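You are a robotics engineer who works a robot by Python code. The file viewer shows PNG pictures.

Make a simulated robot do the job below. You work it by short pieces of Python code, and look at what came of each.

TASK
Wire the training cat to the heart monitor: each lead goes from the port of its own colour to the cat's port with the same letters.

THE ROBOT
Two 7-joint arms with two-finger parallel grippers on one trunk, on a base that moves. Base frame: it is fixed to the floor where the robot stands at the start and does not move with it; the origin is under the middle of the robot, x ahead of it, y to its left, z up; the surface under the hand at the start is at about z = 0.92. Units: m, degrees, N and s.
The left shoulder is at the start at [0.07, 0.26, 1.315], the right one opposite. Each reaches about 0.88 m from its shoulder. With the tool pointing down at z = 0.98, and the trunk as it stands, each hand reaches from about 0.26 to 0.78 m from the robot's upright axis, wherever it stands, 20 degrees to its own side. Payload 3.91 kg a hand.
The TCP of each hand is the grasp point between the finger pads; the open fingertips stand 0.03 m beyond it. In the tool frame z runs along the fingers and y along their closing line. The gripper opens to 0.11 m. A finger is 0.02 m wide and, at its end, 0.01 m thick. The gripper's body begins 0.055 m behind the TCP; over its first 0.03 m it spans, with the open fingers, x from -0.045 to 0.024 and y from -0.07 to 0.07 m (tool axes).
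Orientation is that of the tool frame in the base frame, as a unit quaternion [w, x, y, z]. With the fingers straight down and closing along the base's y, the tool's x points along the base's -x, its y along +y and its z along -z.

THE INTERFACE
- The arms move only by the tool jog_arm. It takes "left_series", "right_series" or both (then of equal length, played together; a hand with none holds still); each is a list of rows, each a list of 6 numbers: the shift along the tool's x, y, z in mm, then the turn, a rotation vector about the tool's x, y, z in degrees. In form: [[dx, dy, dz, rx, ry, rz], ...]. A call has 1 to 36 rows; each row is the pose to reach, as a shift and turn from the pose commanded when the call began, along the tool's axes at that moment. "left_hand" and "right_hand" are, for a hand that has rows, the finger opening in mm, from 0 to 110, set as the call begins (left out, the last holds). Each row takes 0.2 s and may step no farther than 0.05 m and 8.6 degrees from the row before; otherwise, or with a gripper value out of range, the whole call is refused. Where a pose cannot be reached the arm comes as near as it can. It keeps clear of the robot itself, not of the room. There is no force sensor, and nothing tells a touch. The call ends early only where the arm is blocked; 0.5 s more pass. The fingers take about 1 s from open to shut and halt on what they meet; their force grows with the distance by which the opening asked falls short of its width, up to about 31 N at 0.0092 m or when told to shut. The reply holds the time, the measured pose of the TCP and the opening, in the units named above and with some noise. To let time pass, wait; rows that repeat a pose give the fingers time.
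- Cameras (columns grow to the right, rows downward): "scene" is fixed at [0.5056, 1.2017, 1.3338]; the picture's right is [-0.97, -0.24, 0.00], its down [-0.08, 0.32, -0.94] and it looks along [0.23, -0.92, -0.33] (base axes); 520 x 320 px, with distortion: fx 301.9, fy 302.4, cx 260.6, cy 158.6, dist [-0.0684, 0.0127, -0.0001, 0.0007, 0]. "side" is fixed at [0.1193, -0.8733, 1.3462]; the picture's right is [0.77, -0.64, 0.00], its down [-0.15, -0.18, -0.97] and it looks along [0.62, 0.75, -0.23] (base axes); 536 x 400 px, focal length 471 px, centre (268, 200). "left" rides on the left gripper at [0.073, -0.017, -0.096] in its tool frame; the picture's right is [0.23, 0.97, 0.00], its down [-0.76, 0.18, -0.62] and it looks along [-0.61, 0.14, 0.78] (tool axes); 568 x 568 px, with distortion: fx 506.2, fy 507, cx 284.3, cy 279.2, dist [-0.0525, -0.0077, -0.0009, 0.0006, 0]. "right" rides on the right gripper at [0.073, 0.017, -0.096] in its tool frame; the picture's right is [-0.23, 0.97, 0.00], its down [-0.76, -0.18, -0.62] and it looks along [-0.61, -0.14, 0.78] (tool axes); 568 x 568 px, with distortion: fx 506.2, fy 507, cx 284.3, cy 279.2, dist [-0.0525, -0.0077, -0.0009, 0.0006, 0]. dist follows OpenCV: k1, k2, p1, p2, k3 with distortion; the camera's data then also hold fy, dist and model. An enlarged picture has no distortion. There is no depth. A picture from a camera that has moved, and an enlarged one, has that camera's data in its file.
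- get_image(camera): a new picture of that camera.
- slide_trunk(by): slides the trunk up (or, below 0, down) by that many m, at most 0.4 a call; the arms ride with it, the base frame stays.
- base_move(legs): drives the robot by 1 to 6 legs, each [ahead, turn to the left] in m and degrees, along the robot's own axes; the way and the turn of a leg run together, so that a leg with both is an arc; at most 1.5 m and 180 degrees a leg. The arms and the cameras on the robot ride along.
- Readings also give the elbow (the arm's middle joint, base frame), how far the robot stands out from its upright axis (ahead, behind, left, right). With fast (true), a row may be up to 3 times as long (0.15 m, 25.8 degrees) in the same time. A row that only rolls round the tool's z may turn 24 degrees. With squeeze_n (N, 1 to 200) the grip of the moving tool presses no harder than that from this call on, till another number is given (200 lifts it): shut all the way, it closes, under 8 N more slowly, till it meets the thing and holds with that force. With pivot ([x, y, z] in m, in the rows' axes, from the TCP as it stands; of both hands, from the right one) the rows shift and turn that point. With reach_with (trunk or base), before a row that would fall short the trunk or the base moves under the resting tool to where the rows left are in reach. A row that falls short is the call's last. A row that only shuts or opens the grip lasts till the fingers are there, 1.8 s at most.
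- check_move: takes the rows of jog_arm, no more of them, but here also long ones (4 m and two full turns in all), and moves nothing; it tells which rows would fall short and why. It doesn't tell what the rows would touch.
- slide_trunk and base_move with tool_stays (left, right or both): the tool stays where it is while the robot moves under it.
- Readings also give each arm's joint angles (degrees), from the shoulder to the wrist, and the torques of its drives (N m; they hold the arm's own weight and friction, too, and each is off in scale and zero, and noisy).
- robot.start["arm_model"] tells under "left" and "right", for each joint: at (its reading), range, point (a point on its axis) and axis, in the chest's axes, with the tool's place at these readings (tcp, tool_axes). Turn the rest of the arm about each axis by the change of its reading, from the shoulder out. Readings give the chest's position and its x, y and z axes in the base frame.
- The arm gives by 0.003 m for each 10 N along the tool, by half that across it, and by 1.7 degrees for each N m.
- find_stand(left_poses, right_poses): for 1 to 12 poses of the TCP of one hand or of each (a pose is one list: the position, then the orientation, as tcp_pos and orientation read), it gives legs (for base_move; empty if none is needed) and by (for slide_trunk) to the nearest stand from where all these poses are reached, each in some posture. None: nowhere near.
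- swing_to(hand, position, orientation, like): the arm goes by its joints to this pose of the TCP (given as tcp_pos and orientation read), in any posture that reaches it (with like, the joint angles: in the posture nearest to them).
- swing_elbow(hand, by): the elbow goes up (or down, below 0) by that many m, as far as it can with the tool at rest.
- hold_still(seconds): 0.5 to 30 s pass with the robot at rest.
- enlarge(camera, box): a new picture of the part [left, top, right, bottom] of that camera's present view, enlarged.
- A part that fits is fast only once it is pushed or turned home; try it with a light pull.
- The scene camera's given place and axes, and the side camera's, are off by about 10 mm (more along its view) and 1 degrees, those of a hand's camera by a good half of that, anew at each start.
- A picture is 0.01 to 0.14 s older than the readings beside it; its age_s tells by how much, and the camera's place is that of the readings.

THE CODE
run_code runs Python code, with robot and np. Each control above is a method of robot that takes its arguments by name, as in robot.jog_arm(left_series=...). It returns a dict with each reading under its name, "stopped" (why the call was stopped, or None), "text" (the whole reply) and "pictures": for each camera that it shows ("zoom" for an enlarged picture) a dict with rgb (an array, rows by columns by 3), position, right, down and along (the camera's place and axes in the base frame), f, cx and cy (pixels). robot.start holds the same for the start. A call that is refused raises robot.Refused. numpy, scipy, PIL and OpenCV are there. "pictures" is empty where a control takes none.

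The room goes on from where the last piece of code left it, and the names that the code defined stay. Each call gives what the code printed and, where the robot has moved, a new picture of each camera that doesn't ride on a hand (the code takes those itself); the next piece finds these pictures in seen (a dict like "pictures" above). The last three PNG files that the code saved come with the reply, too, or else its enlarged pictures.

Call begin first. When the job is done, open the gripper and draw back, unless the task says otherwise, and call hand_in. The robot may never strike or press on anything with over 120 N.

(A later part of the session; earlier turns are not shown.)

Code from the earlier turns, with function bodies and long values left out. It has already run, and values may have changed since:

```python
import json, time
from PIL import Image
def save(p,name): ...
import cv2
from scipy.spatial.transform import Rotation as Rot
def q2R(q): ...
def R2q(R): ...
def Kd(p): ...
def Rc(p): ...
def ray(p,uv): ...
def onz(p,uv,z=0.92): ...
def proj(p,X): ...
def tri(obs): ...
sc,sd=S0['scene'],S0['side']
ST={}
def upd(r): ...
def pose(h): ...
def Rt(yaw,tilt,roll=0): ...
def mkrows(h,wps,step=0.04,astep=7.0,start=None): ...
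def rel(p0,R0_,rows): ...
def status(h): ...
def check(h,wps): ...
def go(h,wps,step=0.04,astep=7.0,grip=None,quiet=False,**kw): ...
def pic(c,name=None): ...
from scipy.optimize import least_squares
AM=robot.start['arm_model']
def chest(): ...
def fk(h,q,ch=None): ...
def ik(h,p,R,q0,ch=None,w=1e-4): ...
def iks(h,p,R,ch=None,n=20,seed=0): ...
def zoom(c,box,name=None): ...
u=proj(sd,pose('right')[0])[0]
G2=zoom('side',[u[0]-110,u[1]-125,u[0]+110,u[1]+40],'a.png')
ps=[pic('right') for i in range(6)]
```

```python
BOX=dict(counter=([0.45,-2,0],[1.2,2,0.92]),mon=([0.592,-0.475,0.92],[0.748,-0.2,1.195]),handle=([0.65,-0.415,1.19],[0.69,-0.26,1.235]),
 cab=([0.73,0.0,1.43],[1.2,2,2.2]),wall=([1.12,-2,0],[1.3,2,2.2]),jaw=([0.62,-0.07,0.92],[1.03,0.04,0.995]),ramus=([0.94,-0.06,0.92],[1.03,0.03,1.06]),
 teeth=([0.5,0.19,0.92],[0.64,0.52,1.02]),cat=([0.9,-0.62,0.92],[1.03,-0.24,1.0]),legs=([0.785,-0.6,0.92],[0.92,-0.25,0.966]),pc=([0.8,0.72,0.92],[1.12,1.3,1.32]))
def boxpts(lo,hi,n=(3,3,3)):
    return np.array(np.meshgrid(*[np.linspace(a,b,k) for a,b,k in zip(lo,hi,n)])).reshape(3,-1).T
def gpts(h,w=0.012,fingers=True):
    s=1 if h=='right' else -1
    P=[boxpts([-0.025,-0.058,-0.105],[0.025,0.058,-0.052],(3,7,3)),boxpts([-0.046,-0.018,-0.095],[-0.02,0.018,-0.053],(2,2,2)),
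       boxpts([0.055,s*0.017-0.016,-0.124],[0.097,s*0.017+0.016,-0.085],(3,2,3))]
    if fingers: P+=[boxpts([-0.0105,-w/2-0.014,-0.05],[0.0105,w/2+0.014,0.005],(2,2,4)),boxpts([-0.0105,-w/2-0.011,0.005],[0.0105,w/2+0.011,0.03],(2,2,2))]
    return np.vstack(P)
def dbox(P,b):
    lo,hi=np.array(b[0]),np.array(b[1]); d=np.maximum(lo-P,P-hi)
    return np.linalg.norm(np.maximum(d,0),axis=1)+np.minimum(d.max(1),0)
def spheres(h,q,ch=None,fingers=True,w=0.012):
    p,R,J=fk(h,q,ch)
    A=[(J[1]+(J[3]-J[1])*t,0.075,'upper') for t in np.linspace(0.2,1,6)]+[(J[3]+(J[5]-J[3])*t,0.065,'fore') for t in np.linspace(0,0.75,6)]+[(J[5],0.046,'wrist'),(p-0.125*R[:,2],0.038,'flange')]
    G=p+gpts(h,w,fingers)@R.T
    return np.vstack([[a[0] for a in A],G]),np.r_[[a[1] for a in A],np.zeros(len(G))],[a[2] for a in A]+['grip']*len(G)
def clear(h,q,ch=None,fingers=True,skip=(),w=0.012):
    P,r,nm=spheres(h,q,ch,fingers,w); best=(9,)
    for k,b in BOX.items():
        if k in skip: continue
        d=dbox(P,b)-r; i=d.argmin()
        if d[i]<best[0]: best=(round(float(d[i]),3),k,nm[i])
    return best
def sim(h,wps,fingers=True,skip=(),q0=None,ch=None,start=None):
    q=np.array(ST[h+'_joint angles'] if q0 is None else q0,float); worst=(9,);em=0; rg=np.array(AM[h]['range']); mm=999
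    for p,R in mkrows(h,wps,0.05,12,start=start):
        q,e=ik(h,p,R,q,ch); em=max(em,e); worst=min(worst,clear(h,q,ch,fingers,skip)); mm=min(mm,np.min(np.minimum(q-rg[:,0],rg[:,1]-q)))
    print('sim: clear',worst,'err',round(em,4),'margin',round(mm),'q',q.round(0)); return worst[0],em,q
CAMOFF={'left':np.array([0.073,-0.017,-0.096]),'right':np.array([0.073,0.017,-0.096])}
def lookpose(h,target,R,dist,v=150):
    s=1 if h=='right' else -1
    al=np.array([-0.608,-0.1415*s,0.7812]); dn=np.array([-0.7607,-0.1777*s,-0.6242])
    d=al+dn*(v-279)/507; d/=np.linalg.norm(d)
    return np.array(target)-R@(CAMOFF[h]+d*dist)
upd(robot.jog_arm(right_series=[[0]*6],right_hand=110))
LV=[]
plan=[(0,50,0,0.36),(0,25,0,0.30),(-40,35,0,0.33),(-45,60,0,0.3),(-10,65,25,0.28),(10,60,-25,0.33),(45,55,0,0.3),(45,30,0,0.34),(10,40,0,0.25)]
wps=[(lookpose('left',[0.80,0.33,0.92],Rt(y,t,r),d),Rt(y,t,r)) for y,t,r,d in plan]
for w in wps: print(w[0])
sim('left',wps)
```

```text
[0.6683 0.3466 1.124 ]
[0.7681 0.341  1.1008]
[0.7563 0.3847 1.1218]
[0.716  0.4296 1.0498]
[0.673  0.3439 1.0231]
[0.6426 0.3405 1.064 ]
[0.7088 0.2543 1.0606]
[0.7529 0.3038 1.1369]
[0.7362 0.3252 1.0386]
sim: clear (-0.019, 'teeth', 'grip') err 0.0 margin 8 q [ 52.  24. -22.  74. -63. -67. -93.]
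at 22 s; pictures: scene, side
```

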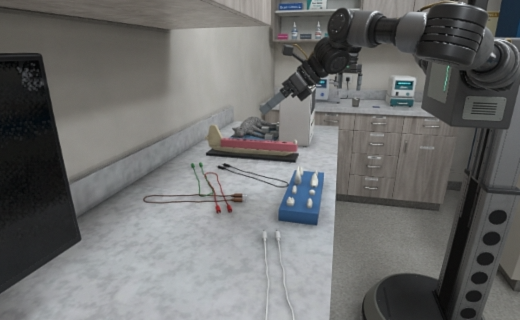

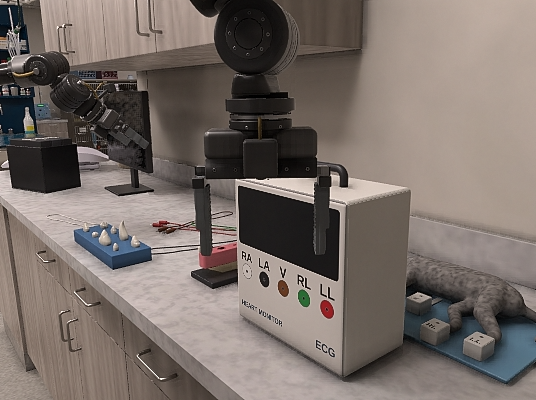

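```python
plan=[(0,50,0,0.36),(0,25,0,0.30),(-40,35,0,0.33),(-45,55,0,0.36),(-10,55,25,0.37),(10,55,-25,0.39),(40,50,0,0.35),(40,30,0,0.34),(10,35,0,0.28)]
wps=[(lookpose('left',[0.80,0.33,0.92],Rt(y,t,r),d),Rt(y,t,r)) for y,t,r,d in plan]
c,e,q=sim('left',wps)
if c>0.03 and e<1e-3:
    for w in wps:
        if not go('left',[w]): break
        upd(robot.hold_still(seconds=0.5)); print(clear('left',ST['left_joint angles']))
        LV.append(pic('left'))
    def mosaic(ps,name,cols=3,s=0.5):
        ims=[cv2.resize(p['rgb'] if isinstance(p,dict) else p,None,fx=s,fy=s,interpolation=cv2.INTER_AREA) for p in ps]
        while len(ims)%cols: ims.append(np.zeros_like(ims[0]))
        Image.fromarray(np.vstack([np.hstack(ims[i:i+cols]) for i in range(0,len(ims),cols)])).save(name)
    mosaic(LV,'a.png')
```

```text
sim: clear (0.072, 'teeth', 'grip') err 0.0 margin 1 q [ 102.   30. -121.   74.  -49.  -12.  -35.]
left p [0.6693 0.3468 1.1219] z [ 0.77   0.003 -0.639] x [0.639 0.007 0.77 ] w 0.11 q [95.9, 52.3, -101.2, 104.1, -46.9, -35.7, -49.3] elbow [0.3237, 0.5388, 1.3352] t 23.3
(0.089, 'teeth', 'grip')
left p [0.7666 0.3395 1.1015] z [ 0.42   0.001 -0.908] x [ 0.908 -0.006  0.42 ] w 0.11 q [97.3, 24.7, -104.7, 46.7, -63.1, 2.9, -65.5] elbow [0.4257, 0.3917, 1.3532] t 25.0
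(0.109, 'cab', 'fore')
left p [0.7582 0.3866 1.1229] z [ 0.441 -0.373 -0.817] x [ 0.627 -0.523  0.577] w 0.11 q [98.7, 35.4, -109.4, 46.3, -49.5, 29.2, -105.9] elbow [0.391, 0.4564, 1.3552] t 27.2
(0.115, 'cab', 'wrist')
left p [0.7063 0.4481 1.111 ] z [ 0.577 -0.578 -0.576] x [ 0.409 -0.406  0.817] w 0.11 q [88.2, 56.2, -97.3, 63.0, -32.2, 32.3, -111.3] elbow [0.3063, 0.5577, 1.3042] t 28.8
(0.085, 'teeth', 'grip')
left p [0.6453 0.3398 1.1198] z [ 0.804 -0.143 -0.577] x [ 0.438 -0.512  0.738] w 0.11 q [89.3, 59.8, -96.9, 110.3, -34.4, -33.9, -91.8] elbow [0.2895, 0.5727, 1.3082] t 30.8
(0.074, 'teeth', 'grip')
left p [0.6191 0.3512 1.1259] z [ 0.811  0.139 -0.569] x [0.434 0.509 0.743] w 0.11 q [89.5, 53.5, -91.9, 116.7, -64.5, -53.1, -3.7] elbow [0.3229, 0.5476, 1.3098] t 33.8
(0.075, 'teeth', 'grip')
left p [0.6927 0.2608 1.1163] z [ 0.59   0.494 -0.639] x [0.487 0.414 0.77 ] w 0.11 q [104.0, 12.1, -119.6, 81.1, -82.7, -30.0, 21.5] elbow [0.4371, 0.3125, 1.3925] t 35.6
(0.087, 'teeth', 'grip')
left p [0.7488 0.3084 1.1348] z [ 0.381  0.322 -0.867] x [0.669 0.551 0.499] w 0.11 q [104.9, 13.0, -120.9, 50.9, -71.2, -0.8, -11.9] elbow [0.4361, 0.3192, 1.3961] t 37.4
(0.091, 'cab', 'fore')
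left p [0.7432 0.3285 1.0723] z [ 0.568  0.096 -0.818] x [0.804 0.15  0.576] w 0.11 q [102.6, 29.4, -122.8, 73.7, -47.3, -11.3, -33.8] elbow [0.408, 0.4208, 1.3714] t 39.3
(0.077, 'teeth', 'grip')
at 40 s; pictures: scene, side, a.png
```

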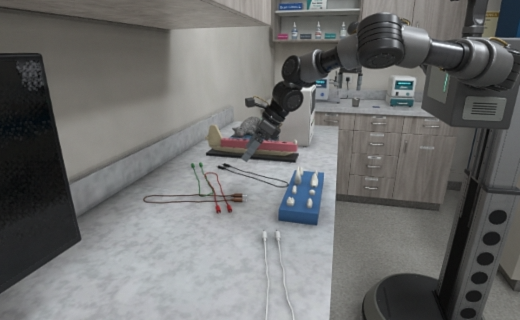

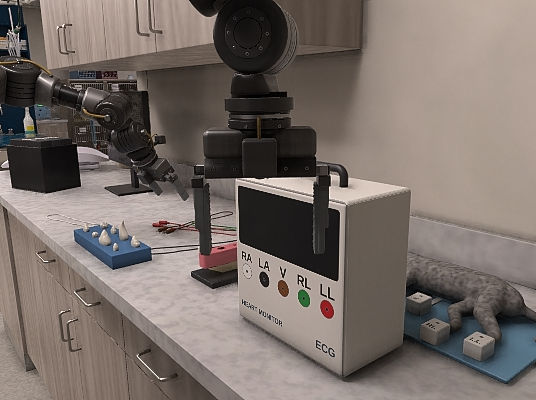

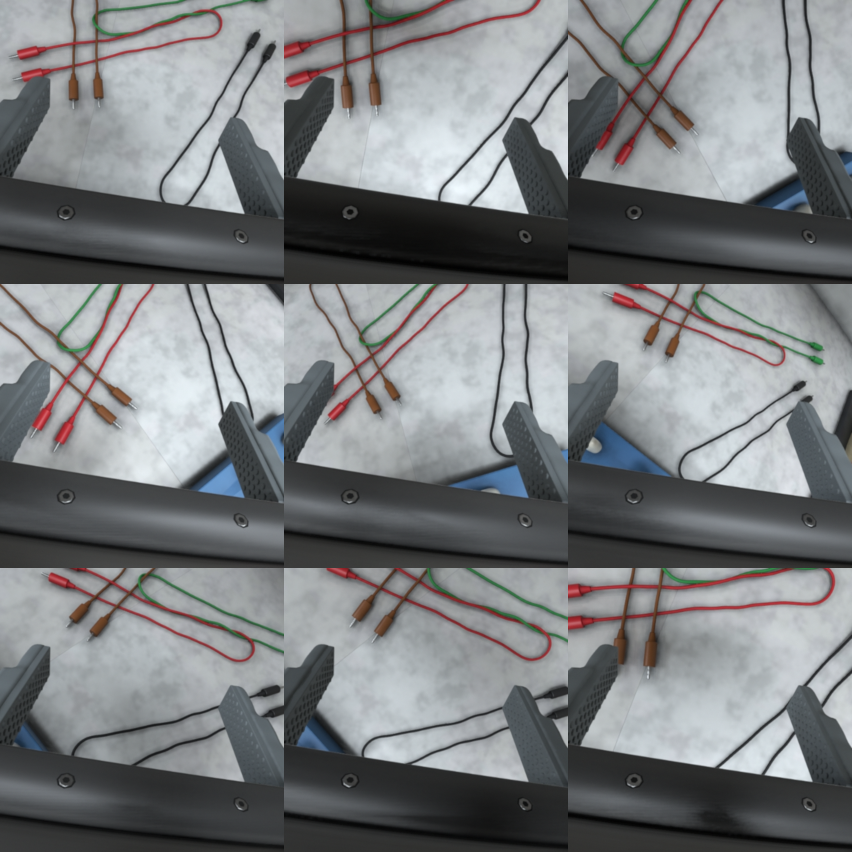

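```python
CAL={'left':np.zeros(6),'right':np.zeros(6),'side':np.zeros(6),'scene':np.zeros(6)}
def corr(p,d=None):
    # true camera = nominal camera o (rotvec, shift), in the camera's axes
    d=CAL[p['cam']] if d is None else d
    R=Rc(p); q=dict(p); Rn=R@Rot.from_rotvec(d[:3]).as_matrix()
    q['position']=np.array(p['position'])+R@d[3:6]; q['right'],q['down'],q['along']=Rn.T
    return q
def gmask(h):
    m=np.ones((568,568),np.uint8)
    poly=np.array([(0,185),(60,140),(110,140),(110,240),(40,345),(470,405),(425,275),(455,222),(500,228),(568,310),(568,568),(0,568)])
    if h=='right': poly=np.array([(0,275),(60,205),(100,205),(130,270),(65,425),(568,350),(568,325),(482,205),(482,118),(545,115),(568,140),(568,568),(0,568)])
    cv2.fillPoly(m,[poly.astype(np.int32)],0); return m
def ortho(p,xr,yr,res,z=0.92,img=None):
    xs=np.arange(xr[1],xr[0],-res); ys=np.arange(yr[1],yr[0],-res)
    X,Y=np.meshgrid(xs,ys,indexing='ij'); W=np.stack([X,Y,np.full_like(X,z)],-1)
    C=(W-np.array(p['position']))@Rc(p); K,d=Kd(p)
    x=C[...,0]/C[...,2]; y=C[...,1]/C[...,2]; r2=x*x+y*y; k=1+d[0]*r2+d[1]*r2*r2
    u=(x*k+2*d[2]*x*y+d[3]*(r2+2*x*x))*K[0,0]+K[0,2]; v=(y*k+d[2]*(r2+2*y*y)+2*d[3]*x*y)*K[1,1]+K[1,2]
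    bad=(C[...,2]<0.02)|(r2>1.2); u[bad]=-9;v[bad]=-9
    return cv2.remap(p['rgb'] if img is None else img,u.astype(np.float32),v.astype(np.float32),cv2.INTER_LINEAR),W,np.stack([u,v],-1)
def rays(p,uv):
    K,d=Kd(p); x=cv2.undistortPoints(np.array(uv,float).reshape(-1,1,2),K,d).reshape(-1,2)
    return np.c_[x,np.ones(len(x))]
def matches(V,h,xr,yr,z,srch,res=0.0008,hw=20):
    O=[]
    for p in V:
        pc=corr(p); rgb=p['rgb'].astype(np.float32); g=rgb.mean(2)
        m=gmask(h)&((rgb.max(2)-rgb.min(2))<25)&(g>85)
        m=cv2.erode(m.astype(np.uint8),np.ones((7,7),np.uint8))
        o,W,uv=ortho(pc,xr,yr,res,z,np.log(g+5)); mm=(ortho(pc,xr,yr,res,z,m.astype(np.float32))[0]>0.99).astype(np.float32)
        nb=lambda s: cv2.GaussianBlur(o*mm,(0,0),s)/(cv2.GaussianBlur(mm,(0,0),s)+1e-6)
        O.append(((nb(1.2)-nb(6))*mm,mm,uv))
    M=[]
    H,Wd=O[0][0].shape
    for i in range(len(V)):
        for j in range(i+1,len(V)):
            a,ma,ua=O[i]; b,mb,ub=O[j]
            for r in range(hw+srch,H-hw-srch,hw+6):
                for c in range(hw+srch,Wd-hw-srch,hw+6):
                    if ma[r-hw:r+hw+1,c-hw:c+hw+1].min()<1 or mb[r-hw-3:r+hw+4,c-hw-3:c+hw+4].min()<1: continue
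                    s=cv2.matchTemplate(b[r-hw-srch:r+hw+srch+1,c-hw-srch:c+hw+srch+1],a[r-hw:r+hw+1,c-hw:c+hw+1],cv2.TM_CCOEFF_NORMED)
                    k=np.unravel_index(s.argmax(),s.shape)
                    if s[k]<0.8 or min(k)==0 or max(k)==2*srch: continue
                    sub=lambda m,o,p_: 0.5*(m-p_)/(m-2*o+p_)
                    dr=k[0]-srch+sub(s[k[0]-1,k[1]],s[k],s[k[0]+1,k[1]]); dc=k[1]-srch+sub(s[k[0],k[1]-1],s[k],s[k[0],k[1]+1])
                    M.append((i,j,*ua[r,c],*cv2.getRectSubPix(ub[...,0].astype(np.float32),(1,1),(c+dc,r+dr)).ravel(),*cv2.getRectSubPix(ub[...,1].astype(np.float32),(1,1),(c+dc,r+dr)).ravel()))
    return np.array(M)
def calib(V,h,xr,yr,z=0.92):
    for srch in (16,6):
        M=matches(V,h,xr,yr,z,srch); I=M[:,0].astype(int);J=M[:,1].astype(int)
        ra=rays(V[0],M[:,2:4]); rb=rays(V[0],M[:,4:6])
        def f(x):
            cs=[corr(p,x[:6]) for p in V]; Rs=np.array([Rc(c) for c in cs]); Ps=np.array([c['position'] for c in cs])
            def hit(I,r):
                v=np.einsum('nij,nj->ni',Rs[I],r); return Ps[I]+v*((x[6]-Ps[I,2])/v[:,2])[:,None]
            return ((hit(I,ra)-hit(J,rb))[:,:2]*1000).ravel()
        s=least_squares(f,np.r_[CAL[h],z],loss='soft_l1',f_scale=0.4,x_scale=1e-3)
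        CAL[h]=s.x[:6]; z=s.x[6]; e=s.fun.reshape(-1,2)
        print(len(M),'rot deg',np.degrees(s.x[:3]),'shift mm',s.x[3:6]*1000,'z',z,'median err mm',np.median(np.linalg.norm(e,axis=1)))
    for i in range(len(V)): print(i,(I==i).sum()+(J==i).sum(),np.median(np.vstack([e[I==i],-e[J==i]]),axis=0))
    return z
zc=calib(LV,'left',(0.6,1.0),(0.1,0.55))
```

```text
1140 rot deg [-0.0898  1.0111  0.4208] shift mm [ -6.4637  -2.2785 -13.7862] z 0.9201449344537269 median err mm 1.0052323604377484
1258 rot deg [-0.0742  1.0016  0.5253] shift mm [ -6.538   -2.275  -13.5866] z 0.9201595567987408 median err mm 0.9819483980004418
0 291 [0.3218 0.5687]
1 262 [0.3854 0.4221]
2 277 [-0.6267  0.8061]
3 296 [-0.1275 -0.3988]
4 303 [ 0.2672 -1.015 ]
5 293 [-0.5352  0.1218]
6 264 [0.2759 0.529 ]
7 267 [-0.1729 -1.5163]
8 263 [-0.0509 -0.705 ]
at 40 s; pictures: none, as the robot has not moved
```

```python
def calib2(V,h,xr,yr,z=0.92,sp=0.7,sr=0.1,freef=False):
    M=matches(V,h,xr,yr,z,6); I=M[:,0].astype(int);J=M[:,1].astype(int); n=len(V)
    ra=rays(V[0],M[:,2:4]); rb=rays(V[0],M[:,4:6])
    def f(x):
        D=x[8:].reshape(n,6)
        cs=[corr(p,x[:6]+D[i]) for i,p in enumerate(V)]; Rs=np.array([Rc(c) for c in cs]); Ps=np.array([c['position'] for c in cs])
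        k=np.array([1+x[7],1+x[7],1])
        def hit(I,r):
            v=np.einsum('nij,nj->ni',Rs[I],r*k); return Ps[I]+v*((x[6]-Ps[I,2])/v[:,2])[:,None]
        return np.r_[((hit(I,ra)-hit(J,rb))[:,:2]*1000).ravel(),(D/np.r_[[np.radians(sr)]*3,[sp/1000]*3]).ravel()*0.3,x[7]*(10 if freef else 1e5)]
    s=least_squares(f,np.r_[CAL[h],z,0,np.zeros(6*n)],loss='soft_l1',f_scale=0.4,x_scale=1e-3)
    e=s.fun[:2*len(M)].reshape(-1,2)
    print(len(M),'rot deg',np.degrees(s.x[:3]),'shift mm',s.x[3:6]*1000,'z',s.x[6],'f',s.x[7],'median err mm',np.median(np.linalg.norm(e,axis=1)))
    D=s.x[8:].reshape(n,6)
    for i in range(n): print(i,np.degrees(D[i,:3]).round(2),(D[i,3:]*1000).round(2))
    return s.x
x=calib2(LV,'left',(0.6,1.0),(0.1,0.55))
x2=calib2(LV,'left',(0.6,1.0),(0.1,0.55),freef=True)
for p in LV:
    st=p['st']; R=q2R(st['left_orientation']); print(R.T@(p['position']-np.array(st['left_tcp_pos'])), R.T@p['along'], R.T@p['right'], fk('left',st['left_joint angles'],(np.array(st['chest position']),np.array(st['chest axes']).T))[0]-st['left_tcp_pos'])
```

```text
1254 rot deg [ 0.01    0.062  -0.3111] shift mm [ 0.0358 -6.7665 11.6522] z 0.9181051052677427 f -9.605564031106006e-10 median err mm 0.11319293738904626
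0 [-0.02  0.04  0.02] [0.34 0.2  1.13]
1 [-0.03  0.   -0.02] [-0.11  0.38 -4.21]
2 [ 0.06  0.06 -0.03] [ 0.32 -0.61 -1.33]
3 [ 0.02  0.02 -0.09] [0.28 0.15 0.49]
4 [-0.01  0.02  0.02] [0.22 0.27 1.24]
5 [-0.02  0.01  0.07] [ 0.05 -0.66  1.53]
6 [-0.07 -0.05 -0.02] [ 0.14  0.35 -0.46]
7 [ 0.17 -0.04  0.04] [-0.44 -0.64  0.32]
8 [-0.04 -0.07  0.02] [-1.4   0.3  -4.18]
1254 rot deg [ 0.014   0.0618 -0.3112] shift mm [ 0.042  -6.7682 11.2194] z 0.918235909390197 f -0.0012632052375694956 median err mm 0.11283400688038495
0 [-0.02  0.04  0.02] [0.33 0.2  1.13]
1 [-0.03 -0.   -0.02] [-0.1   0.38 -4.18]
2 [ 0.05  0.06 -0.03] [ 0.32 -0.62 -1.32]
3 [ 0.02  0.03 -0.09] [0.27 0.16 0.48]
4 [-0.01  0.01  0.02] [0.22 0.26 1.23]
5 [-0.01  0.01  0.07] [ 0.05 -0.65  1.54]
6 [-0.07 -0.05 -0.02] [ 0.14  0.34 -0.45]
7 [ 0.17 -0.04  0.04] [-0.45 -0.65  0.32]
8 [-0.04 -0.07  0.02] [-1.4   0.31 -4.13]
[ 0.0734 -0.0175 -0.0973] [-0.6074  0.1419  0.7817] [ 0.226   0.9741 -0.0012] [-0.0001 -0.0007  0.0018]
[ 0.0732 -0.0179 -0.0944] [-0.6069  0.1411  0.7822] [0.2273 0.9738 0.0006] [0.0018 0.0017 0.0001]
[ 0.0717 -0.0159 -0.0962] [-0.6079  0.1413  0.7814] [ 0.2255  0.9742 -0.0007] [ 0.0003 -0.0012  0.0009]
[ 0.0733 -0.0164 -0.0959] [-0.608   0.1422  0.7811] [ 0.225   0.9743 -0.0022] [ 0.0002 -0.0004  0.001 ]
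[ 0.0736 -0.0167 -0.0965] [-0.6059  0.1409  0.783 ] [0.2277 0.9738 0.0011] [ 0.0001 -0.0009  0.003 ]
[ 0.0718 -0.0178 -0.0956] [-0.6053  0.1408  0.7834] [0.2278 0.9736 0.0009] [-0.0002 -0.001  -0.0001]
[ 0.0729 -0.0185 -0.0946] [-0.6065  0.1417  0.7824] [ 0.2255  0.9742 -0.0016] [-0.0013  0.0015 -0.0005]
[ 0.0732 -0.0175 -0.0963] [-0.6071  0.1454  0.7812] [ 0.2282  0.9736 -0.004 ] [ 0.0005 -0.0002  0.0001]
[ 0.0721 -0.0171 -0.0958] [-0.6075  0.1436  0.7813] [ 0.2274  0.9739 -0.0021] [ 0.0002 -0.0002 -0.0004]
at 40 s; pictures: none, as the robot has not moved
```

```python
def calib3(V,h,xr,yr,z=0.92,sp=0.7,sr=0.1,srch=6,usetcp=False,verbose=True):
    M=matches(V,h,xr,yr,z,srch); I=M[:,0].astype(int);J=M[:,1].astype(int); n=len(V)
    ra=rays(V[0],M[:,2:4]); rb=rays(V[0],M[:,4:6])
    if usetcp:
        V=[dict(p) for p in V]; s_=1 if h=='right' else -1
        for p in V:
            R=q2R(p['st'][h+'_orientation']); p['position']=np.array(p['st'][h+'_tcp_pos'])+R@CAMOFF[h]
    def f(x):
        D=x[7:].reshape(n,6)
        cs=[corr(p,x[:6]+D[i]) for i,p in enumerate(V)]; Rs=np.array([Rc(c) for c in cs]); Ps=np.array([c['position'] for c in cs])
        v=np.einsum('nij,nj->ni',Rs[I],ra); W=Ps[I]+v*((x[6]-Ps[I,2])/v[:,2])[:,None]
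        c=np.einsum('nji,nj->ni',Rs[J],W-Ps[J]); e=(c[:,:2]/c[:,2:]-rb[:,:2])*506
        e=e/np.sqrt(np.sqrt(1+(e/0.5)**2))
        return np.r_[e.ravel(),(D/np.r_[[np.radians(sr)]*3,[sp/1000]*3]).ravel()*0.4]
    s=least_squares(f,np.r_[CAL[h],z,np.zeros(6*n)],x_scale=1e-3)
    e=s.fun[:2*len(M)].reshape(-1,2)
    print(len(M),'rot deg',np.degrees(s.x[:3]),'shift mm',s.x[3:6]*1000,'z',s.x[6],'median err px',np.median(np.linalg.norm(e,axis=1)),'prior',(s.fun[2*len(M):]**2).sum()/0.16/(6*n))
    cov=np.linalg.inv(s.jac.T@s.jac)*0.16; sd_=np.sqrt(np.diag(cov)); print(' sd',np.degrees(sd_[:3]),sd_[3:7]*1000)
    D=s.x[7:].reshape(n,6)
    if verbose:
        for i in range(n): print(i,np.degrees(D[i,:3]).round(2),(D[i,3:]*1000).round(2))
    return s.x
x=calib3(LV,'left',(0.6,1.0),(0.1,0.55))
x2=calib3(LV,'left',(0.6,1.0),(0.1,0.55),usetcp=True)
```

```text
1254 rot deg [ 0.0426  0.069  -0.3083] shift mm [  0.5116  -1.7086 -13.3547] z 0.9197678569487531 median err px 0.1661851991819251 prior 0.36384995793117847
 sd [0.056  0.0527 0.131 ] [0.568  0.7282 3.098  1.1157]
0 [-0.03  0.05  0.02] [0.43 0.18 0.7 ]
1 [-0.01 -0.   -0.02] [-0.13  0.35 -1.1 ]
2 [ 0.06  0.03 -0.03] [ 0.11 -0.66 -0.24]
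3 [ 0.01  0.   -0.09] [0.15 0.15 0.08]
4 [-0.01 -0.    0.02] [-0.21  0.38  0.14]
5 [-0.05  0.05  0.07] [ 0.66 -0.01 -0.5 ]
6 [-0.1  -0.01 -0.01] [ 0.39  0.38 -0.45]
7 [ 0.1  -0.02  0.04] [-0.42 -0.36  1.05]
8 [ 0.   -0.09  0.02] [-0.98 -0.41  0.32]
1254 rot deg [ 0.0365  0.08   -0.2661] shift mm [  0.5354  -2.9026 -12.3467] z 0.9197821012195915 median err px 0.16852521000515724 prior 0.2804436464211805
 sd [0.0561 0.0528 0.1313] [0.5676 0.7284 3.0965 1.1155]
0 [-0.02  0.06  0.02] [ 0.3   0.44 -0.6 ]
1 [ 0.07 -0.04 -0.03] [-0.35 -0.66 -0.79]
2 [ 0.02  0.04 -0.03] [ 0.3   0.16 -0.03]
3 [ 0.03  0.01 -0.1 ] [ 0.13 -0.16 -0.04]
4 [0.02 0.   0.02] [-0.08  0.15 -0.52]
5 [-0.08  0.04  0.06] [0.43 0.42 0.68]
6 [-0.09 -0.03 -0.01] [-0.06 -0.21  0.46]
7 [ 0.09 -0.01  0.04] [ 0.09 -0.06  0.31]
8 [-0.03 -0.07  0.02] [-0.75 -0.07  0.52]
at 40 s; pictures: none, as the robot has not moved
```

```python
CAL['left']=x[:6].copy(); ZC=0.9198
def geo(e,f=0.016,up=0.0052):
    e=np.radians(e); a=np.array([np.sin(e),0,np.cos(e)]); u=np.array([np.cos(e),0,-np.sin(e)])
    return np.array([-0.01,0,0.03])+f*a+up*u,a
def pickpose(F,yaw,e,**k):
    R=Rt(yaw,90-e); return np.array(F)-R@geo(e,**k)[0],R
def catpose(F,yaw,e):
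    R=Rt(yaw,-e); return np.array(F)-R@geo(e)[0],R
def mkch(x,y,hd,z): return np.array([x,y,z]),Rot.from_euler('z',hd,degrees=True).as_matrix()
def best(h,p,R,ch,n=14,skip=()):
    out=[]
    for m,q,el in iks(h,p,R,ch,n=n):
        c=clear(h,q,ch,fingers=False,skip=skip)
        P,r,nm=spheres(h,q,ch); ca=min((dbox(P[:12],b)-r[:12]).min() for b in BOX.values())
        out.append((min(m/20,ca/0.06),round(m),round(float(ca),3),c,q.round(0),el.round(2)))
    out.sort(key=lambda o:-o[0]); return out[:1]
KP={'LAcat0':catpose([0.803,-0.345,0.967],0,30),'LAcat45':catpose([0.803,-0.345,0.967],45,30),'LAcat70':catpose([0.803,-0.345,0.967],70,30),
    'monLA':pickpose([0.594,-0.285,1.028],0,35),'stageL':pickpose([0.72,-0.13,0.926],0,30),'stageL2':pickpose([0.58,-0.1,0.926],-60,30)}
for st in [(0.10,0.05,-90,1.40),(0.10,-0.1,-60,1.40)]:
    ch=mkch(*st); print(st)
    for k,(p,R) in KP.items(): print('  ',k,best('left',p,R,ch))
```

```text
(0.1, 0.05, -90, 1.4)
   LAcat0 [(np.float64(-0.09090877874208722), 1, -0.005, (-0.005, 'mon', 'fore'), array([  70.,   59., -146.,   21.,  -18.,   85.,   13.]), array([ 0.68, -0.21,  1.3 ]))]
   LAcat45 [(np.float64(0.45333437915072394), 19, 0.027, (0.027, 'mon', 'fore'), array([  82.,   82., -128.,   60.,  -27.,   44.,   43.]), array([ 0.73, -0.1 ,  1.37]))]
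   LAcat70 [(np.float64(0.009581262348216704), 1, 0.001, (0.001, 'mon', 'fore'), array([101.,  59., 146.,  70.,  56.,  11., 119.]), array([ 0.69, -0.2 ,  1.41]))]
   monLA []
   stageL [(0.41525717215396585, 8, 0.038, (0.002, 'jaw', 'grip'), array([ -10.,   71.,  -59.,  119.,    5., -107.,  -27.]), array([ 0.71, -0.01,  1.25]))]
   stageL2 [(0.266346640448187, 5, 0.038, (0.011, 'counter', 'grip'), array([ -61.,   -8.,   31.,  122.,   -6.,   -4., -156.]), array([0.32, 0.3 , 1.19]))]
(0.1, -0.1, -60, 1.4)
   LAcat0 [(np.float64(-0.37402185661073706), 7, -0.022, (-0.022, 'mon', 'fore'), array([  61.,   29.,   36.,    9.,  -33., -103., -123.]), array([ 0.68, -0.18,  1.27]))]
   LAcat45 [(np.float64(0.2544597962577782), 20, 0.015, (0.015, 'mon', 'fore'), array([ 72.,  53., -92.,  49., -64.,  32.,  14.]), array([ 0.73, -0.1 ,  1.32]))]
   LAcat70 [(np.float64(0.016547595056621893), 23, 0.001, (0.001, 'mon', 'fore'), array([ 50.,  62., -56.,  70., -61.,   7.,  40.]), array([ 0.72, -0.01,  1.28]))]
   monLA []
   stageL [(0.35625531932730115, 7, 0.042, (0.002, 'jaw', 'grip'), array([  18.,   61.,  -72.,  118.,  -39., -108.,  -12.]), array([0.67, 0.06, 1.21]))]
   stageL2 [(np.float64(0.6540938144315815), 15, 0.039, (0.011, 'counter', 'grip'), array([ 143.,  116.,  118.,  120.,   69.,   -8., -144.]), array([0.59, 0.22, 1.24]))]
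at 40 s; pictures: none, as the robot has not moved
```

```python
def fkb(h,Q):
    m=AM[h]; N=len(Q); Rr=np.tile(np.eye(3),(N,1,1)); t=np.zeros((N,3)); P=[];A=[]
    for i in range(7):
        a=np.array(m['axis'][i]);a=a/np.linalg.norm(a); p=np.array(m['point'][i])
        P.append(Rr@p+t); A.append(Rr@a)
        th=np.radians(Q[:,i]-m['at'][i])[:,None,None]; K=np.array([[0,-a[2],a[1]],[a[2],0,-a[0]],[-a[1],a[0],0]])
        Ri=np.eye(3)+np.sin(th)*K+(1-np.cos(th))*(K@K)
        t=t+np.einsum('nij,nj->ni',Rr,p-Ri@p); Rr=Rr@Ri
    return Rr@np.array(m['tcp'])+t, Rr@np.array(m['tool_axes']).T, np.stack(P,1), np.stack(A,1)
def ikb(h,p,R,ch,N=80,Q=None,it=45):
    rg=np.array(AM[h]['range']); c,C=ch; pl=C.T@(np.array(p)-c); Rl=C.T@R
    if Q is None: Q=np.random.RandomState(1).uniform(rg[:,0],rg[:,1],(N,7))
    for k in range(it):
        pp,RR,P,A=fkb(h,Q)
        e=np.c_[pl-pp,0.3*Rot.from_matrix(Rl@RR.transpose(0,2,1)).as_rotvec()]
        J=np.concatenate([np.cross(A,pp[:,None]-P),0.3*A],2).transpose(0,2,1)
        for rep in range(2):
            dq=np.einsum('nji,nj->ni',J,np.linalg.solve(J@J.transpose(0,2,1)+np.eye(6)*(2e-3 if k<25 else 1e-4),e[...,None])[...,0])
            J=J*(~(((Q<=rg[:,0]+0.01)&(dq<0))|((Q>=rg[:,1]-0.01)&(dq>0))))[:,None,:]
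        dq=np.degrees(dq); dq*=np.minimum(1,25/np.abs(dq).max(1,keepdims=True).clip(1e-9))
        Q=np.clip(Q+dq,rg[:,0],rg[:,1])
    ok=np.linalg.norm(e,axis=1)<1e-3
    return Q[ok],P[ok]@C.T+c
def armsph(J):
    S=[J[:,1]+(J[:,3]-J[:,1])*t for t in np.linspace(0.2,1,5)]+[J[:,3]+(J[:,4]-J[:,3])*t for t in np.linspace(0.25,1,4)]+[(J[:,4]+J[:,5])/2,J[:,5]]
    return np.stack(S,1),np.array([0.07]*5+[0.062]*3+[0.056,0.05,0.044])
def spheres(h,q,ch=None,fingers=True,w=0.012):
    p,R,J=fk(h,q,ch); S,r=armsph(J[None]); G=p+gpts(h,w,fingers)@R.T
    return np.vstack([S[0],[p-0.125*R[:,2]],G]),np.r_[r,0.038,np.zeros(len(G))],['upper']*5+['fore']*4+['wrist']*2+['flange']+['grip']*len(G)
def best(h,p,R,ch,N=80,top=1):
    Q,J=ikb(h,p,R,ch,N); 
    if len(Q)==0: return (-1,)
    rg=np.array(AM[h]['range']); m=np.minimum(Q-rg[:,0],rg[:,1]-Q).min(1)
    S,r=armsph(J); ca=np.min([(dbox(S.reshape(-1,3),b).reshape(len(Q),-1)-r).min(1) for b in BOX.values()],0)
    # the robot's own chest
    L=(S[:,3:]-ch[0])@ch[1]; cs=(dbox(L.reshape(-1,3),([-0.15,-0.15,-1.0],[0.15,0.15,0.15])).reshape(len(Q),-1)-r[3:]).min(1)
    sc_=np.minimum(np.minimum(m/20,ca/0.06),cs/0.04); I=np.argsort(-sc_)[:top]
    o=[(round(float(sc_[i]),2),round(m[i]),round(float(ca[i]),3),Q[i].round(0).tolist(),J[i,3].round(2).tolist()) for i in I]
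    return o[0] if top==1 else o
def scan(h,poses,xs,ys,hs,zs,top=4):
    out=[]
    for x in xs:
        for y in ys:
            for hd in hs:
                for z in zs:
                    ch=mkch(x,y,hd,z); bs=[]
                    for p,R in poses:
                        sh=ch[0]+ch[1]@np.array([0.07,0.26 if h=='left' else -0.26,0])
                        b=best(h,p,R,ch,40) if np.linalg.norm(p-0.19*R[:,2]-sh)<0.69 else (-1,)
                        bs.append(b)
                        if b[0]<0.2: break
                    out.append((min(b[0] for b in bs),(x,y,hd,z),bs))
    out.sort(key=lambda o:-o[0])
    for o in out[:top]: print(o)
    return out
t=time.time()
for k in ['LAcat0','LAcat45','LAcat70']:
    print(k,'grip clear to monitor',dbox(KP[k][0]+gpts('left')@KP[k][1].T,BOX['mon']).min().round(3)); o=scan('left',[KP[k]],[0.12],[-0.45,-0.35,-0.25,-0.15,-0.05,0.05],[-90,-60,-35],[1.3,1.42],3)
print('monLA'); o=scan('left',[KP['monLA']],[0.0,0.12],[-0.2,-0.05,0.1,0.25],[-90,-60,-35],[1.2,1.32,1.42],6)
print(time.time()-t)
```

```text
LAcat0 grip clear to monitor 0.049
(1.31, (0.12, -0.25, -90, 1.42), [(1.31, 37, 0.079, [40.0, 96.0, -110.0, 70.0, -31.0, 53.0, -17.0], [0.76, -0.3, 1.42])])
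(1.3, (0.12, -0.35, -90, 1.42), [(1.3, 28, 0.078, [-38.0, 93.0, -81.0, 66.0, 43.0, 52.0, 21.0], [0.76, -0.42, 1.41])])
(1.15, (0.12, -0.45, -60, 1.3), [(1.15, 26, 0.069, [-40.0, 119.0, -28.0, 83.0, -32.0, 57.0, -22.0], [0.74, -0.32, 1.41])])
LAcat45 grip clear to monitor 0.03
(1.08, (0.12, -0.15, -90, 1.42), [(1.08, 49, 0.065, [-12.0, 98.0, -79.0, 80.0, 29.0, 37.0, 60.0], [0.76, -0.23, 1.44])])
(1.05, (0.12, -0.25, -90, 1.42), [(1.05, 33, 0.063, [1.0, 95.0, -113.0, 75.0, 51.0, 35.0, 64.0], [0.76, -0.31, 1.43])])
(1.03, (0.12, -0.05, -90, 1.42), [(1.03, 35, 0.062, [-31.0, 97.0, -40.0, 76.0, 7.0, 39.0, 57.0], [0.76, -0.15, 1.43])])
LAcat70 grip clear to monitor 0.008
(0.69, (0.12, -0.25, -90, 1.42), [(0.69, 18, 0.041, [-47.0, 95.0, -78.0, 83.0, 66.0, 14.0, 84.0], [0.76, -0.32, 1.42])])
(0.68, (0.12, -0.15, -60, 1.42), [(0.68, 32, 0.041, [43.0, 69.0, -60.0, 81.0, -52.0, 9.0, 45.0], [0.74, -0.01, 1.31])])
(0.68, (0.12, -0.05, -60, 1.42), [(0.68, 30, 0.041, [57.0, 56.0, -70.0, 68.0, -54.0, 8.0, 45.0], [0.74, -0.01, 1.3])])
monLA
(1.12, (0.0, 0.25, -60, 1.42), [(1.12, 22, 0.121, [61.0, -1.0, -68.0, 35.0, -10.0, -86.0, -68.0], [0.4, 0.01, 1.25])])
(1.09, (0.0, 0.25, -60, 1.32), [(1.09, 22, 0.095, [73.0, -1.0, -59.0, 33.0, -62.0, -90.0, -30.0], [0.41, -0.01, 1.22])])
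(0.78, (0.12, 0.25, -60, 1.42), [(0.78, 16, 0.086, [58.0, -7.0, -67.0, 43.0, -19.0, -99.0, -56.0], [0.48, 0.0, 1.23])])
(0.64, (0.0, 0.1, -35, 1.42), [(0.64, 13, 0.113, [59.0, -10.0, -78.0, 49.0, -21.0, -88.0, -61.0], [0.41, 0.01, 1.24])])
(0.62, (0.0, 0.1, -35, 1.32), [(0.62, 12, 0.091, [63.0, -11.0, -59.0, 57.0, -51.0, -101.0, -48.0], [0.42, 0.0, 1.17])])
(0.49, (0.0, -0.05, -35, 1.42), [(0.49, 10, 0.088, [48.0, 14.0, -74.0, 92.0, -18.0, -105.0, -65.0], [0.48, 0.01, 1.18])])
18.205394744873047
at 40 s; pictures: none, as the robot has not moved
```

```python
print(onz(sc,(400,208),0),onz(sc,(445,210),0))
w=[([0.40,-0.62,1.25],Rt(-20,30)),([0.42,-0.72,1.28],Rt(-50,70))]
sim('right',w); 
go('right',w); A1=pic('right','a.png')
w=[([0.2,-0.85,1.28],Rt(-100,80)),([-0.1,-0.85,1.28],Rt(-150,80))]
c,e,q=sim('right',w); check('right',w)
```

```text
[-0.1547 -1.4757  0.    ] [-0.559  -1.5271  0.    ]
sim: clear (0.134, 'mon', 'grip') err 0.0612 margin 1 q [ 66. 100. -50. 118. -68. -52. -36.]
short by 0.21005097000490142 time: 41.1
left_tcp_pos: [0.7421, 0.3288, 1.0713]
left_orientation: [-0.022, 0.95, 0.086, 0.301]
left_gripper_width: 0.11
left_joint angles: [102.6, 29.7, -122.8, 73.9, -47.1, -11.2, -33.9]
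left_joint torques: [17.69, -1.75, 6.7, -2.03, 0.9, -0.14, -0.21]
left_elbow: [0.405, 0.4249, 1.3755]
right_tcp_pos: [0.4176, -0.5219, 1.2102]
right_orientation: [0.009, 0.945, 0.322, 0.051]
right_gripper_width: 0.1098
right_joint angles: [156.1, 66.1, -146.0, 109.5, -84.2, 20.8, -94.2]
right_joint torques: [11.48, -14.66, 8.39, -3.14, 0.12, -0.25, 0.02]
right_elbow: [0.1629, -0.597, 1.4581]
right hand out of reach, approached as far as the arm can: row 3 (row 3: joint 3, 5 at its end (1 is at the shoulder); short by 0.013 m and 7.0 degrees)
right joints allow a turn about the tool's z of: [260.0, -70.0]
trunk travel left (down, up): [-0.825, 0.115]
robot x, y, heading: [-0.0006, 0.0004, -0.1]
stands out: [0.777, 0.284, 0.508, 0.68]
chest position: [0.001, -0.0006, 1.3145]
chest axes: [[1.0, 0.0001, 0.0002], [-0.0001, 1.0, 0.0004], [-0.0002, -0.0004, 1.0]]
right p [ 0.4176 -0.5219  1.2102] z [ 0.102  0.016 -0.995] x [0.787 0.61  0.091] w 0.1098 q [156.1, 66.1, -146.0, 109.5, -84.2, 20.8, -94.2] elbow [0.1629, -0.597, 1.4581] t 41.1
sim: clear (0.146, 'mon', 'grip') err 0.1418 margin 1 q [  4. 125. -76.  91. -80. -20.  48.]
right hand would fall short: row 1, 2, 3, 4, 5, 6, 7, 8, 9, 10, 11, 12 (row 1: joint 3, 5 at its end (1 is at the shoulder); short by 0.05 m and 18.0 degrees; another posture of the arm reaches the last pose; with reach_with the robot looks for a place from which the rows are in reach)
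at 41 s; pictures: scene, side, a.png
```

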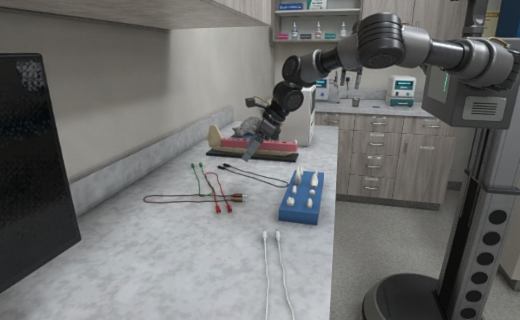

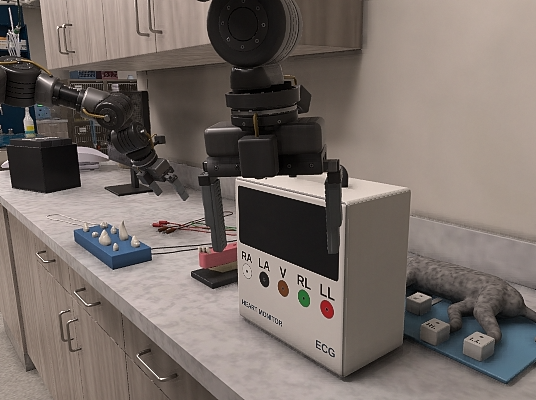

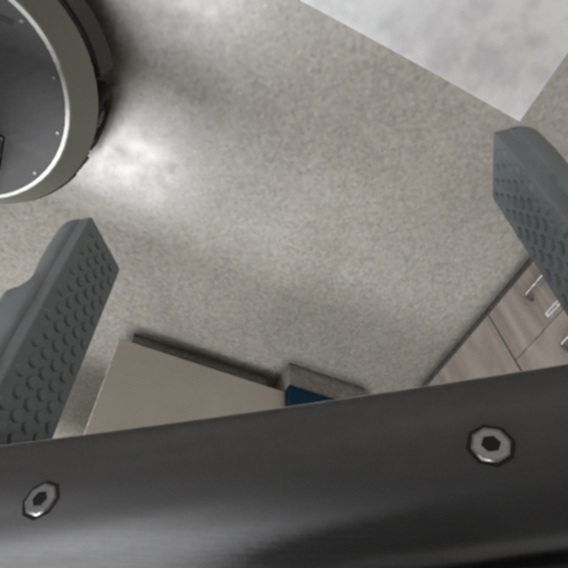

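```python
print('corner',onz(A1,(521,120)),onz(A1,(302,0)),'floor things',onz(A1,(135,334),0),onz(A1,(282,376),0),onz(A1,(365,388),0),onz(A1,(425,382),0),onz(A1,(530,258),0))
def swing(h,p,R,like=None):
    if like is None:
        b=best(h,np.array(p),R,chest()); print('best',b); like=b[3]
    r=upd(robot.swing_to(hand=h,position=[float(v) for v in p],orientation=R2q(R),like=[float(v) for v in like])); status(h); return r
swing('right',[0.22,-0.72,1.25],Rt(-60,75))
A2=pic('right')
w=[([-0.05,-0.8,1.25],Rt(-130,85))]
c,e,q=sim('right',w); check('right',w)
save(A2,'a.png')
```

```text
corner [ 0.4575 -0.7168  0.92  ] [ 0.4609 -0.5238  0.92  ] floor things [-0.6738 -0.51    0.    ] [-0.6544 -1.034   0.    ] [-0.5919 -1.3352  0.    ] [-0.482  -1.5228  0.    ] [ 0.0898 -1.5389 -0.    ]
best (0.25, 5, 0.16, [59.0, 22.0, 87.0, 139.0, -1.0, -104.0, 121.0], [0.36, -0.43, 1.14])
Traceback (most recent call last):
  File "code19", line 7, in <module>
    swing('right',[0.22,-0.72,1.25],Rt(-60,75))
    ~~~~~^^^^^^^^^^^^^^^^^^^^^^^^^^^^^^^^^^^^^^
  File "code19", line 6, in swing
    r=upd(robot.swing_to(hand=h,position=[float(v) for v in p],orientation=R2q(R),like=[float(v) for v in like])); status(h); return r
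          ~~~~~~~~~~~~~~^^^^^^^^^^^^^^^^^^^^^^^^^^^^^^^^^^^^^^^^^^^^^^^^^^^^^^^^^^^^^^^^^^^^^^^^^^^^^^^^^^^^^^^^
Refused: it found no way there; nothing moved
at 41 s; pictures: scene, side
```

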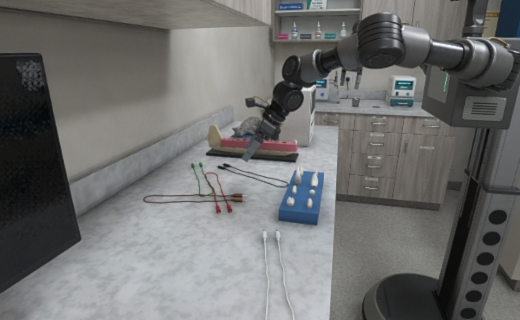

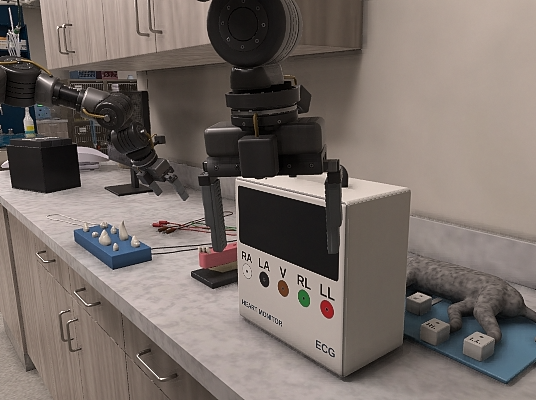

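```python
for qq in ([0,25,0,125,0,30,0],[-10,20,-10,125,0,-30,0],[0,25,-10,120,60,0,0],[0,25,-10,120,-60,0,0]):
    p,R,J=fk('right',qq); print(qq,p,R[:,2].round(2),R[:,0].round(2),J[3],J[5])
r=upd(robot.swing_elbow(hand='right',by=-0.3)); status('right'); print(r['text'][-400:])
```

```text
[0, 25, 0, 125, 0, 30, 0] [ 0.4536 -0.2838  1.2658] [0.42 0.38 0.82] [ 0.91 -0.18 -0.38] [ 0.1019 -0.4208  0.9716] [ 0.3734 -0.3564  1.1097]
[-10, 20, -10, 125, 0, -30, 0] [ 0.5086 -0.2523  1.008 ] [ 0.97  0.19 -0.15] [-0.08 -0.33 -0.94] [ 0.039  -0.3852  0.9572] [ 0.3243 -0.2888  1.0359]
[0, 25, -10, 120, 60, 0, 0] [ 0.4689 -0.5045  1.183 ] [ 0.58 -0.6   0.56] [ 0.49 -0.29 -0.82] [ 0.1015 -0.4159  0.9693] [ 0.3594 -0.3906  1.0775]
[0, 25, -10, 120, -60, 0, 0] [ 0.3885 -0.0908  0.9902] [ 0.28  0.95 -0.17] [ 0.49 -0.29 -0.82] [ 0.1015 -0.4159  0.9693] [ 0.3361 -0.2707  1.0215]
right p [ 0.4183 -0.5223  1.2107] z [ 0.1    0.015 -0.995] x [0.789 0.608 0.089] w 0.1098 q [156.1, 66.1, -146.0, 109.5, -84.2, 20.8, -94.2] elbow [0.1594, -0.5995, 1.4578] t 41.5
1.05, -15.37, 8.37, -3.16, 0.12, -0.26, 0.06]
right_elbow: [0.1594, -0.5995, 1.4578]
right hand out of reach, approached as far as the arm can: row 1
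trunk travel left (down, up): [-0.825, 0.115]
robot x, y, heading: [-0.0006, 0.0004, -0.1]
stands out: [0.778, 0.284, 0.509, 0.679]
chest position: [0.0015, 0.0001, 1.3145]
chest axes: [[1.0, 0.0, -0.0003], [0.0, 1.0, -0.0002], [0.0003, 0.0002, 1.0]]
at 42 s; pictures: scene, side
```

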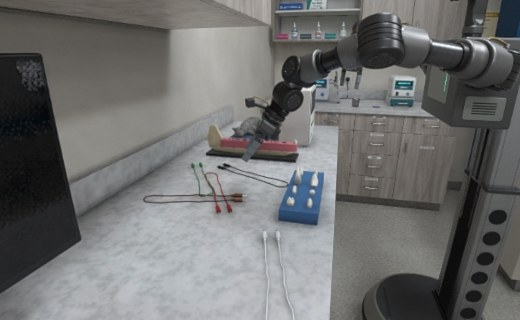

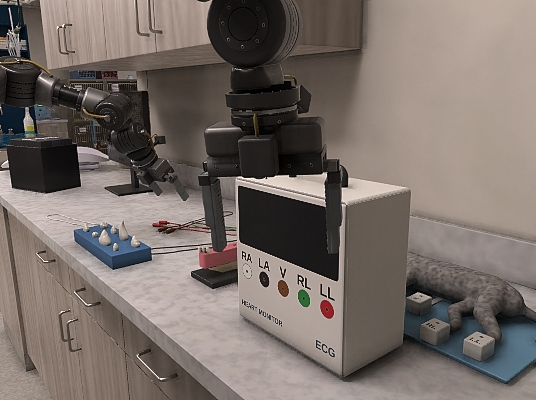

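```python
def jsim(h,qs,n=12,show=False,ch=None,skip=()):
    q0=np.array(ST[h+'_joint angles'],float); worst=(9,); lo=np.full(3,9.);hi=-lo; selfc=9; ch=ch or chest()
    for q1 in qs:
        q1=np.array(q1,float)
        for t in np.linspace(0,1,n):
            q=q0+(q1-q0)*t; worst=min(worst,clear(h,q,ch,w=ST[h+'_gripper_width'],skip=skip)); P,r,nm=spheres(h,q,ch)
            lo=np.minimum(lo,(P-r[:,None]).min(0));hi=np.maximum(hi,(P+r[:,None]).max(0))
            selfc=min(selfc,(dbox((P[3:]-ch[0])@ch[1],([-0.15,-0.15,-1.0],[0.15,0.15,0.15]))-r[3:]).min())
            if show: print(q.round(0),fk(h,q,ch)[0].round(2))
        q0=q1
    print('jsim',worst,'self',round(selfc,3),'lo',lo.round(2),'hi',hi.round(2)); return worst[0]
def jgo(h,qs,maxstep=45):
    for q1 in qs:
        q0=np.array(ST[h+'_joint angles'],float); q1=np.array(q1,float); n=int(np.ceil(np.abs(q1-q0).max()/maxstep))
        for i in range(1,n+1):
            q=q0+(q1-q0)*i/n; p,R,_=fk(h,q)
            r=upd(robot.swing_to(hand=h,position=[float(v) for v in p],orientation=R2q(R),like=[float(v) for v in q]))
            if r.get('stopped') or np.abs(np.array(ST[h+'_joint angles'])-q).max()>20: print('deviates',q.round(0)); status(h); return False
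    status(h); return True
QP=[-35,18,0,120,0,-70,0]
p,R,J=fk('right',QP); print(p,R[:,2],J[3],J[5])
mid=[60,65,-80,110,-50,0,-40]
jsim('right',[mid,QP],n=5,show=True)
```

```text
[ 0.2451 -0.3755  0.7605] [ 0.2766 -0.1988 -0.9402] [-0.1098 -0.3773  1.0021] [ 0.1925 -0.3377  0.9391]
[ 156.   66. -146.  110.  -84.   21.  -94.] [ 0.42 -0.52  1.21]
[ 132.   66. -130.  110.  -76.   16.  -81.] [ 0.46 -0.47  1.14]
[ 108.   66. -113.  110.  -67.   10.  -67.] [ 0.48 -0.41  1.07]
[ 84.  65. -96. 110. -59.   5. -54.] [ 0.48 -0.35  1.  ]
[ 60.  65. -80. 110. -50.   0. -40.] [ 0.46 -0.31  0.94]
[ 60.  65. -80. 110. -50.   0. -40.] [ 0.46 -0.31  0.94]
[ 36.  53. -60. 112. -38. -18. -30.] [ 0.48 -0.2   0.92]
[ 12.  42. -40. 115. -25. -35. -20.] [ 0.49 -0.18  0.9 ]
[-11.  30. -20. 118. -12. -52. -10.] [ 0.43 -0.25  0.83]
[-35.  18.   0. 120.   0. -70.   0.] [ 0.25 -0.38  0.76]
jsim (-0.046, 'counter', 'grip') self 0.134 lo [-0.18 -0.67  0.73] hi [ 0.57 -0.15  1.53]
at 42 s; pictures: none, as the robot has not moved
```

```python
for mid in ([[80,100,-110,90,-40,0,-40],[10,70,-80,85,-20,-30,-10]],[[110,85,-135,100,-50,0,-40],[40,70,-100,90,-20,-30,-10],[-20,35,-30,100,0,-60,0]]):
    c=jsim('right',mid+[QP],n=4,show=True)
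```

```text
[ 156.   66. -146.  110.  -84.   21.  -94.] [ 0.42 -0.52  1.21]
[ 131.   77. -134.  103.  -69.   14.  -76.] [ 0.45 -0.53  1.09]
[ 105.   89. -122.   96.  -55.    7.  -58.] [ 0.41 -0.6   0.99]
[  80.  100. -110.   90.  -40.    0.  -40.] [ 0.31 -0.73  0.94]
[  80.  100. -110.   90.  -40.    0.  -40.] [ 0.31 -0.73  0.94]
[  57.   90. -100.   88.  -33.  -10.  -30.] [ 0.32 -0.72  0.88]
[ 33.  80. -90.  87. -27. -20. -20.] [ 0.29 -0.67  0.78]
[ 10.  70. -80.  85. -20. -30. -10.] [ 0.18 -0.61  0.68]
[ 10.  70. -80.  85. -20. -30. -10.] [ 0.18 -0.61  0.68]
[ -5.  53. -53.  97. -13. -43.  -7.] [ 0.27 -0.39  0.66]
[-20.  35. -27. 108.  -7. -57.  -3.] [ 0.3  -0.32  0.71]
[-35.  18.   0. 120.   0. -70.   0.] [ 0.25 -0.38  0.76]
jsim (0.048, 'counter', 'grip') self 0.134 lo [-0.18 -0.82  0.63] hi [ 0.53 -0.21  1.53]
[ 156.   66. -146.  110.  -84.   21.  -94.] [ 0.42 -0.52  1.21]
[ 141.   72. -142.  106.  -73.   14.  -76.] [ 0.44 -0.52  1.12]
[ 125.   79. -139.  103.  -61.    7.  -58.] [ 0.44 -0.54  1.03]
[ 110.   85. -135.  100.  -50.    0.  -40.] [ 0.41 -0.58  0.96]
[ 110.   85. -135.  100.  -50.    0.  -40.] [ 0.41 -0.58  0.96]
[  87.   80. -123.   97.  -40.  -10.  -30.] [ 0.41 -0.59  0.89]
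[  63.   75. -112.   93.  -30.  -20.  -20.] [ 0.39 -0.59  0.82]
[  40.   70. -100.   90.  -20.  -30.  -10.] [ 0.34 -0.57  0.74]
[  40.   70. -100.   90.  -20.  -30.  -10.] [ 0.34 -0.57  0.74]
[ 20.  58. -77.  93. -13. -40.  -7.] [ 0.36 -0.43  0.7 ]
[  0.  47. -53.  97.  -7. -50.  -3.] [ 0.34 -0.35  0.68]
[-20.  35. -30. 100.   0. -60.   0.] [ 0.26 -0.36  0.67]
[-20.  35. -30. 100.   0. -60.   0.] [ 0.26 -0.36  0.67]
[-25.  29. -20. 107.   0. -63.   0.] [ 0.27 -0.35  0.7 ]
[-30.  24. -10. 113.   0. -67.   0.] [ 0.26 -0.35  0.73]
[-35.  18.   0. 120.   0. -70.   0.] [ 0.25 -0.38  0.76]
jsim (-0.021, 'counter', 'grip') self 0.134 lo [-0.18 -0.71  0.63] hi [ 0.53 -0.21  1.53]
at 42 s; pictures: none, as the robot has not moved
```

```python
qs=[[85,105,-115,85,-40,0,-40],[10,70,-80,85,-20,-30,-10],QP]
c=jsim('right',qs)
if c>0.04: jgo('right',qs,35)
print(ST['stands out'])
w=[([0.62,0.42,1.22],Rt(0,30)),([0.36,0.62,1.25],Rt(-10,0))]
sim('left',w); check('left',w)
```

```text
jsim (0.045, 'counter', 'grip') self 0.133 lo [-0.18 -0.87  0.63] hi [ 0.53 -0.21  1.53]
right p [ 0.2441 -0.376   0.7707] z [ 0.277 -0.198 -0.94 ] x [-0.944 -0.239 -0.228] w 0.1098 q [-35.0, 17.8, 0.4, 120.0, -0.7, -69.8, 0.2] elbow [-0.113, -0.3763, 1.0111] t 56.2
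[0.778, 0.284, 0.508, 0.446]
sim: clear (0.097, 'teeth', 'grip') err 0.11 margin 1 q [ 148.   67. -146.   91.  -83.   19.  -84.]
left hand would fall short: row 6, 7 (row 6: joint 3, 5 at its end (1 is at the shoulder); short by 0.024 m and 2.0 degrees; another posture of the arm reaches the last pose; with reach_with the robot looks for a place from which the rows are in reach)
at 56 s; pictures: scene, side
```

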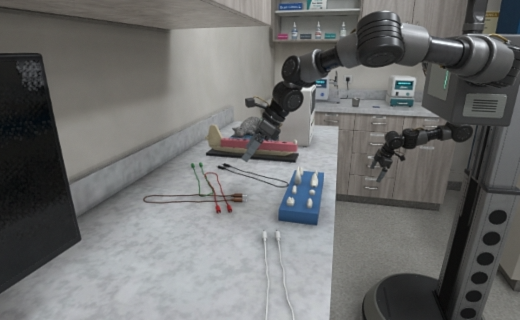

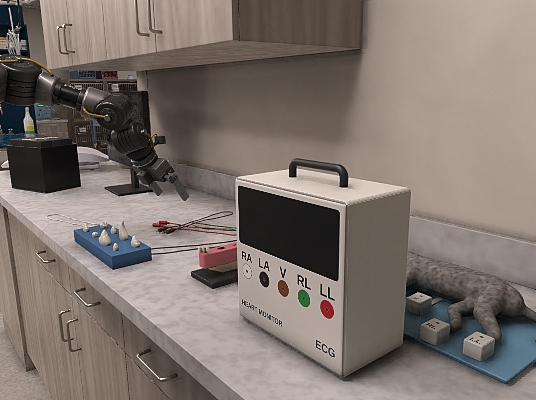

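```python
def safe(h,w,minc=0.02,fingers=True,skip=(),**k):
    c,e,q=sim(h,w,fingers=fingers,skip=skip)
    if c<minc or e>2e-3: print('NOT MOVED'); return False
    return go(h,w,**k)
safe('left',[([0.66,0.40,1.2],Rt(5,35)),([0.62,0.62,1.28],Rt(20,40))])
B1=pic('left','a.png')
if safe('left',[([0.52,0.58,1.22],Rt(0,0))]): B2=pic('left','b.png')
print(onz(corr(B1),(284,100)))
```

```text
sim: clear (0.09, 'cab', 'grip') err 0.0 margin 20 q [ 134.   62. -127.   78.  -63.   -3.  -56.]
left p [0.6198 0.6229 1.2806] z [ 0.604  0.214 -0.768] x [0.722 0.26  0.641] w 0.11 q [130.3, 62.7, -120.4, 76.8, -65.7, -4.7, -58.9] elbow [0.2322, 0.5845, 1.4392] t 58.9
sim: clear (0.104, 'cab', 'grip') err 0.0 margin 1 q [ 133.   49. -144.   68.  -83.   31.  -82.]
left p [0.5203 0.577  1.2218] z [ 0.002  0.008 -1.   ] x [1.    0.002 0.002] w 0.11 q [132.1, 49.4, -141.0, 68.5, -84.8, 29.5, -81.4] elbow [0.2799, 0.5326, 1.4792] t 60.9
[0.8059 0.6669 0.92  ]
at 61 s; pictures: scene, side, a.png, b.png
```

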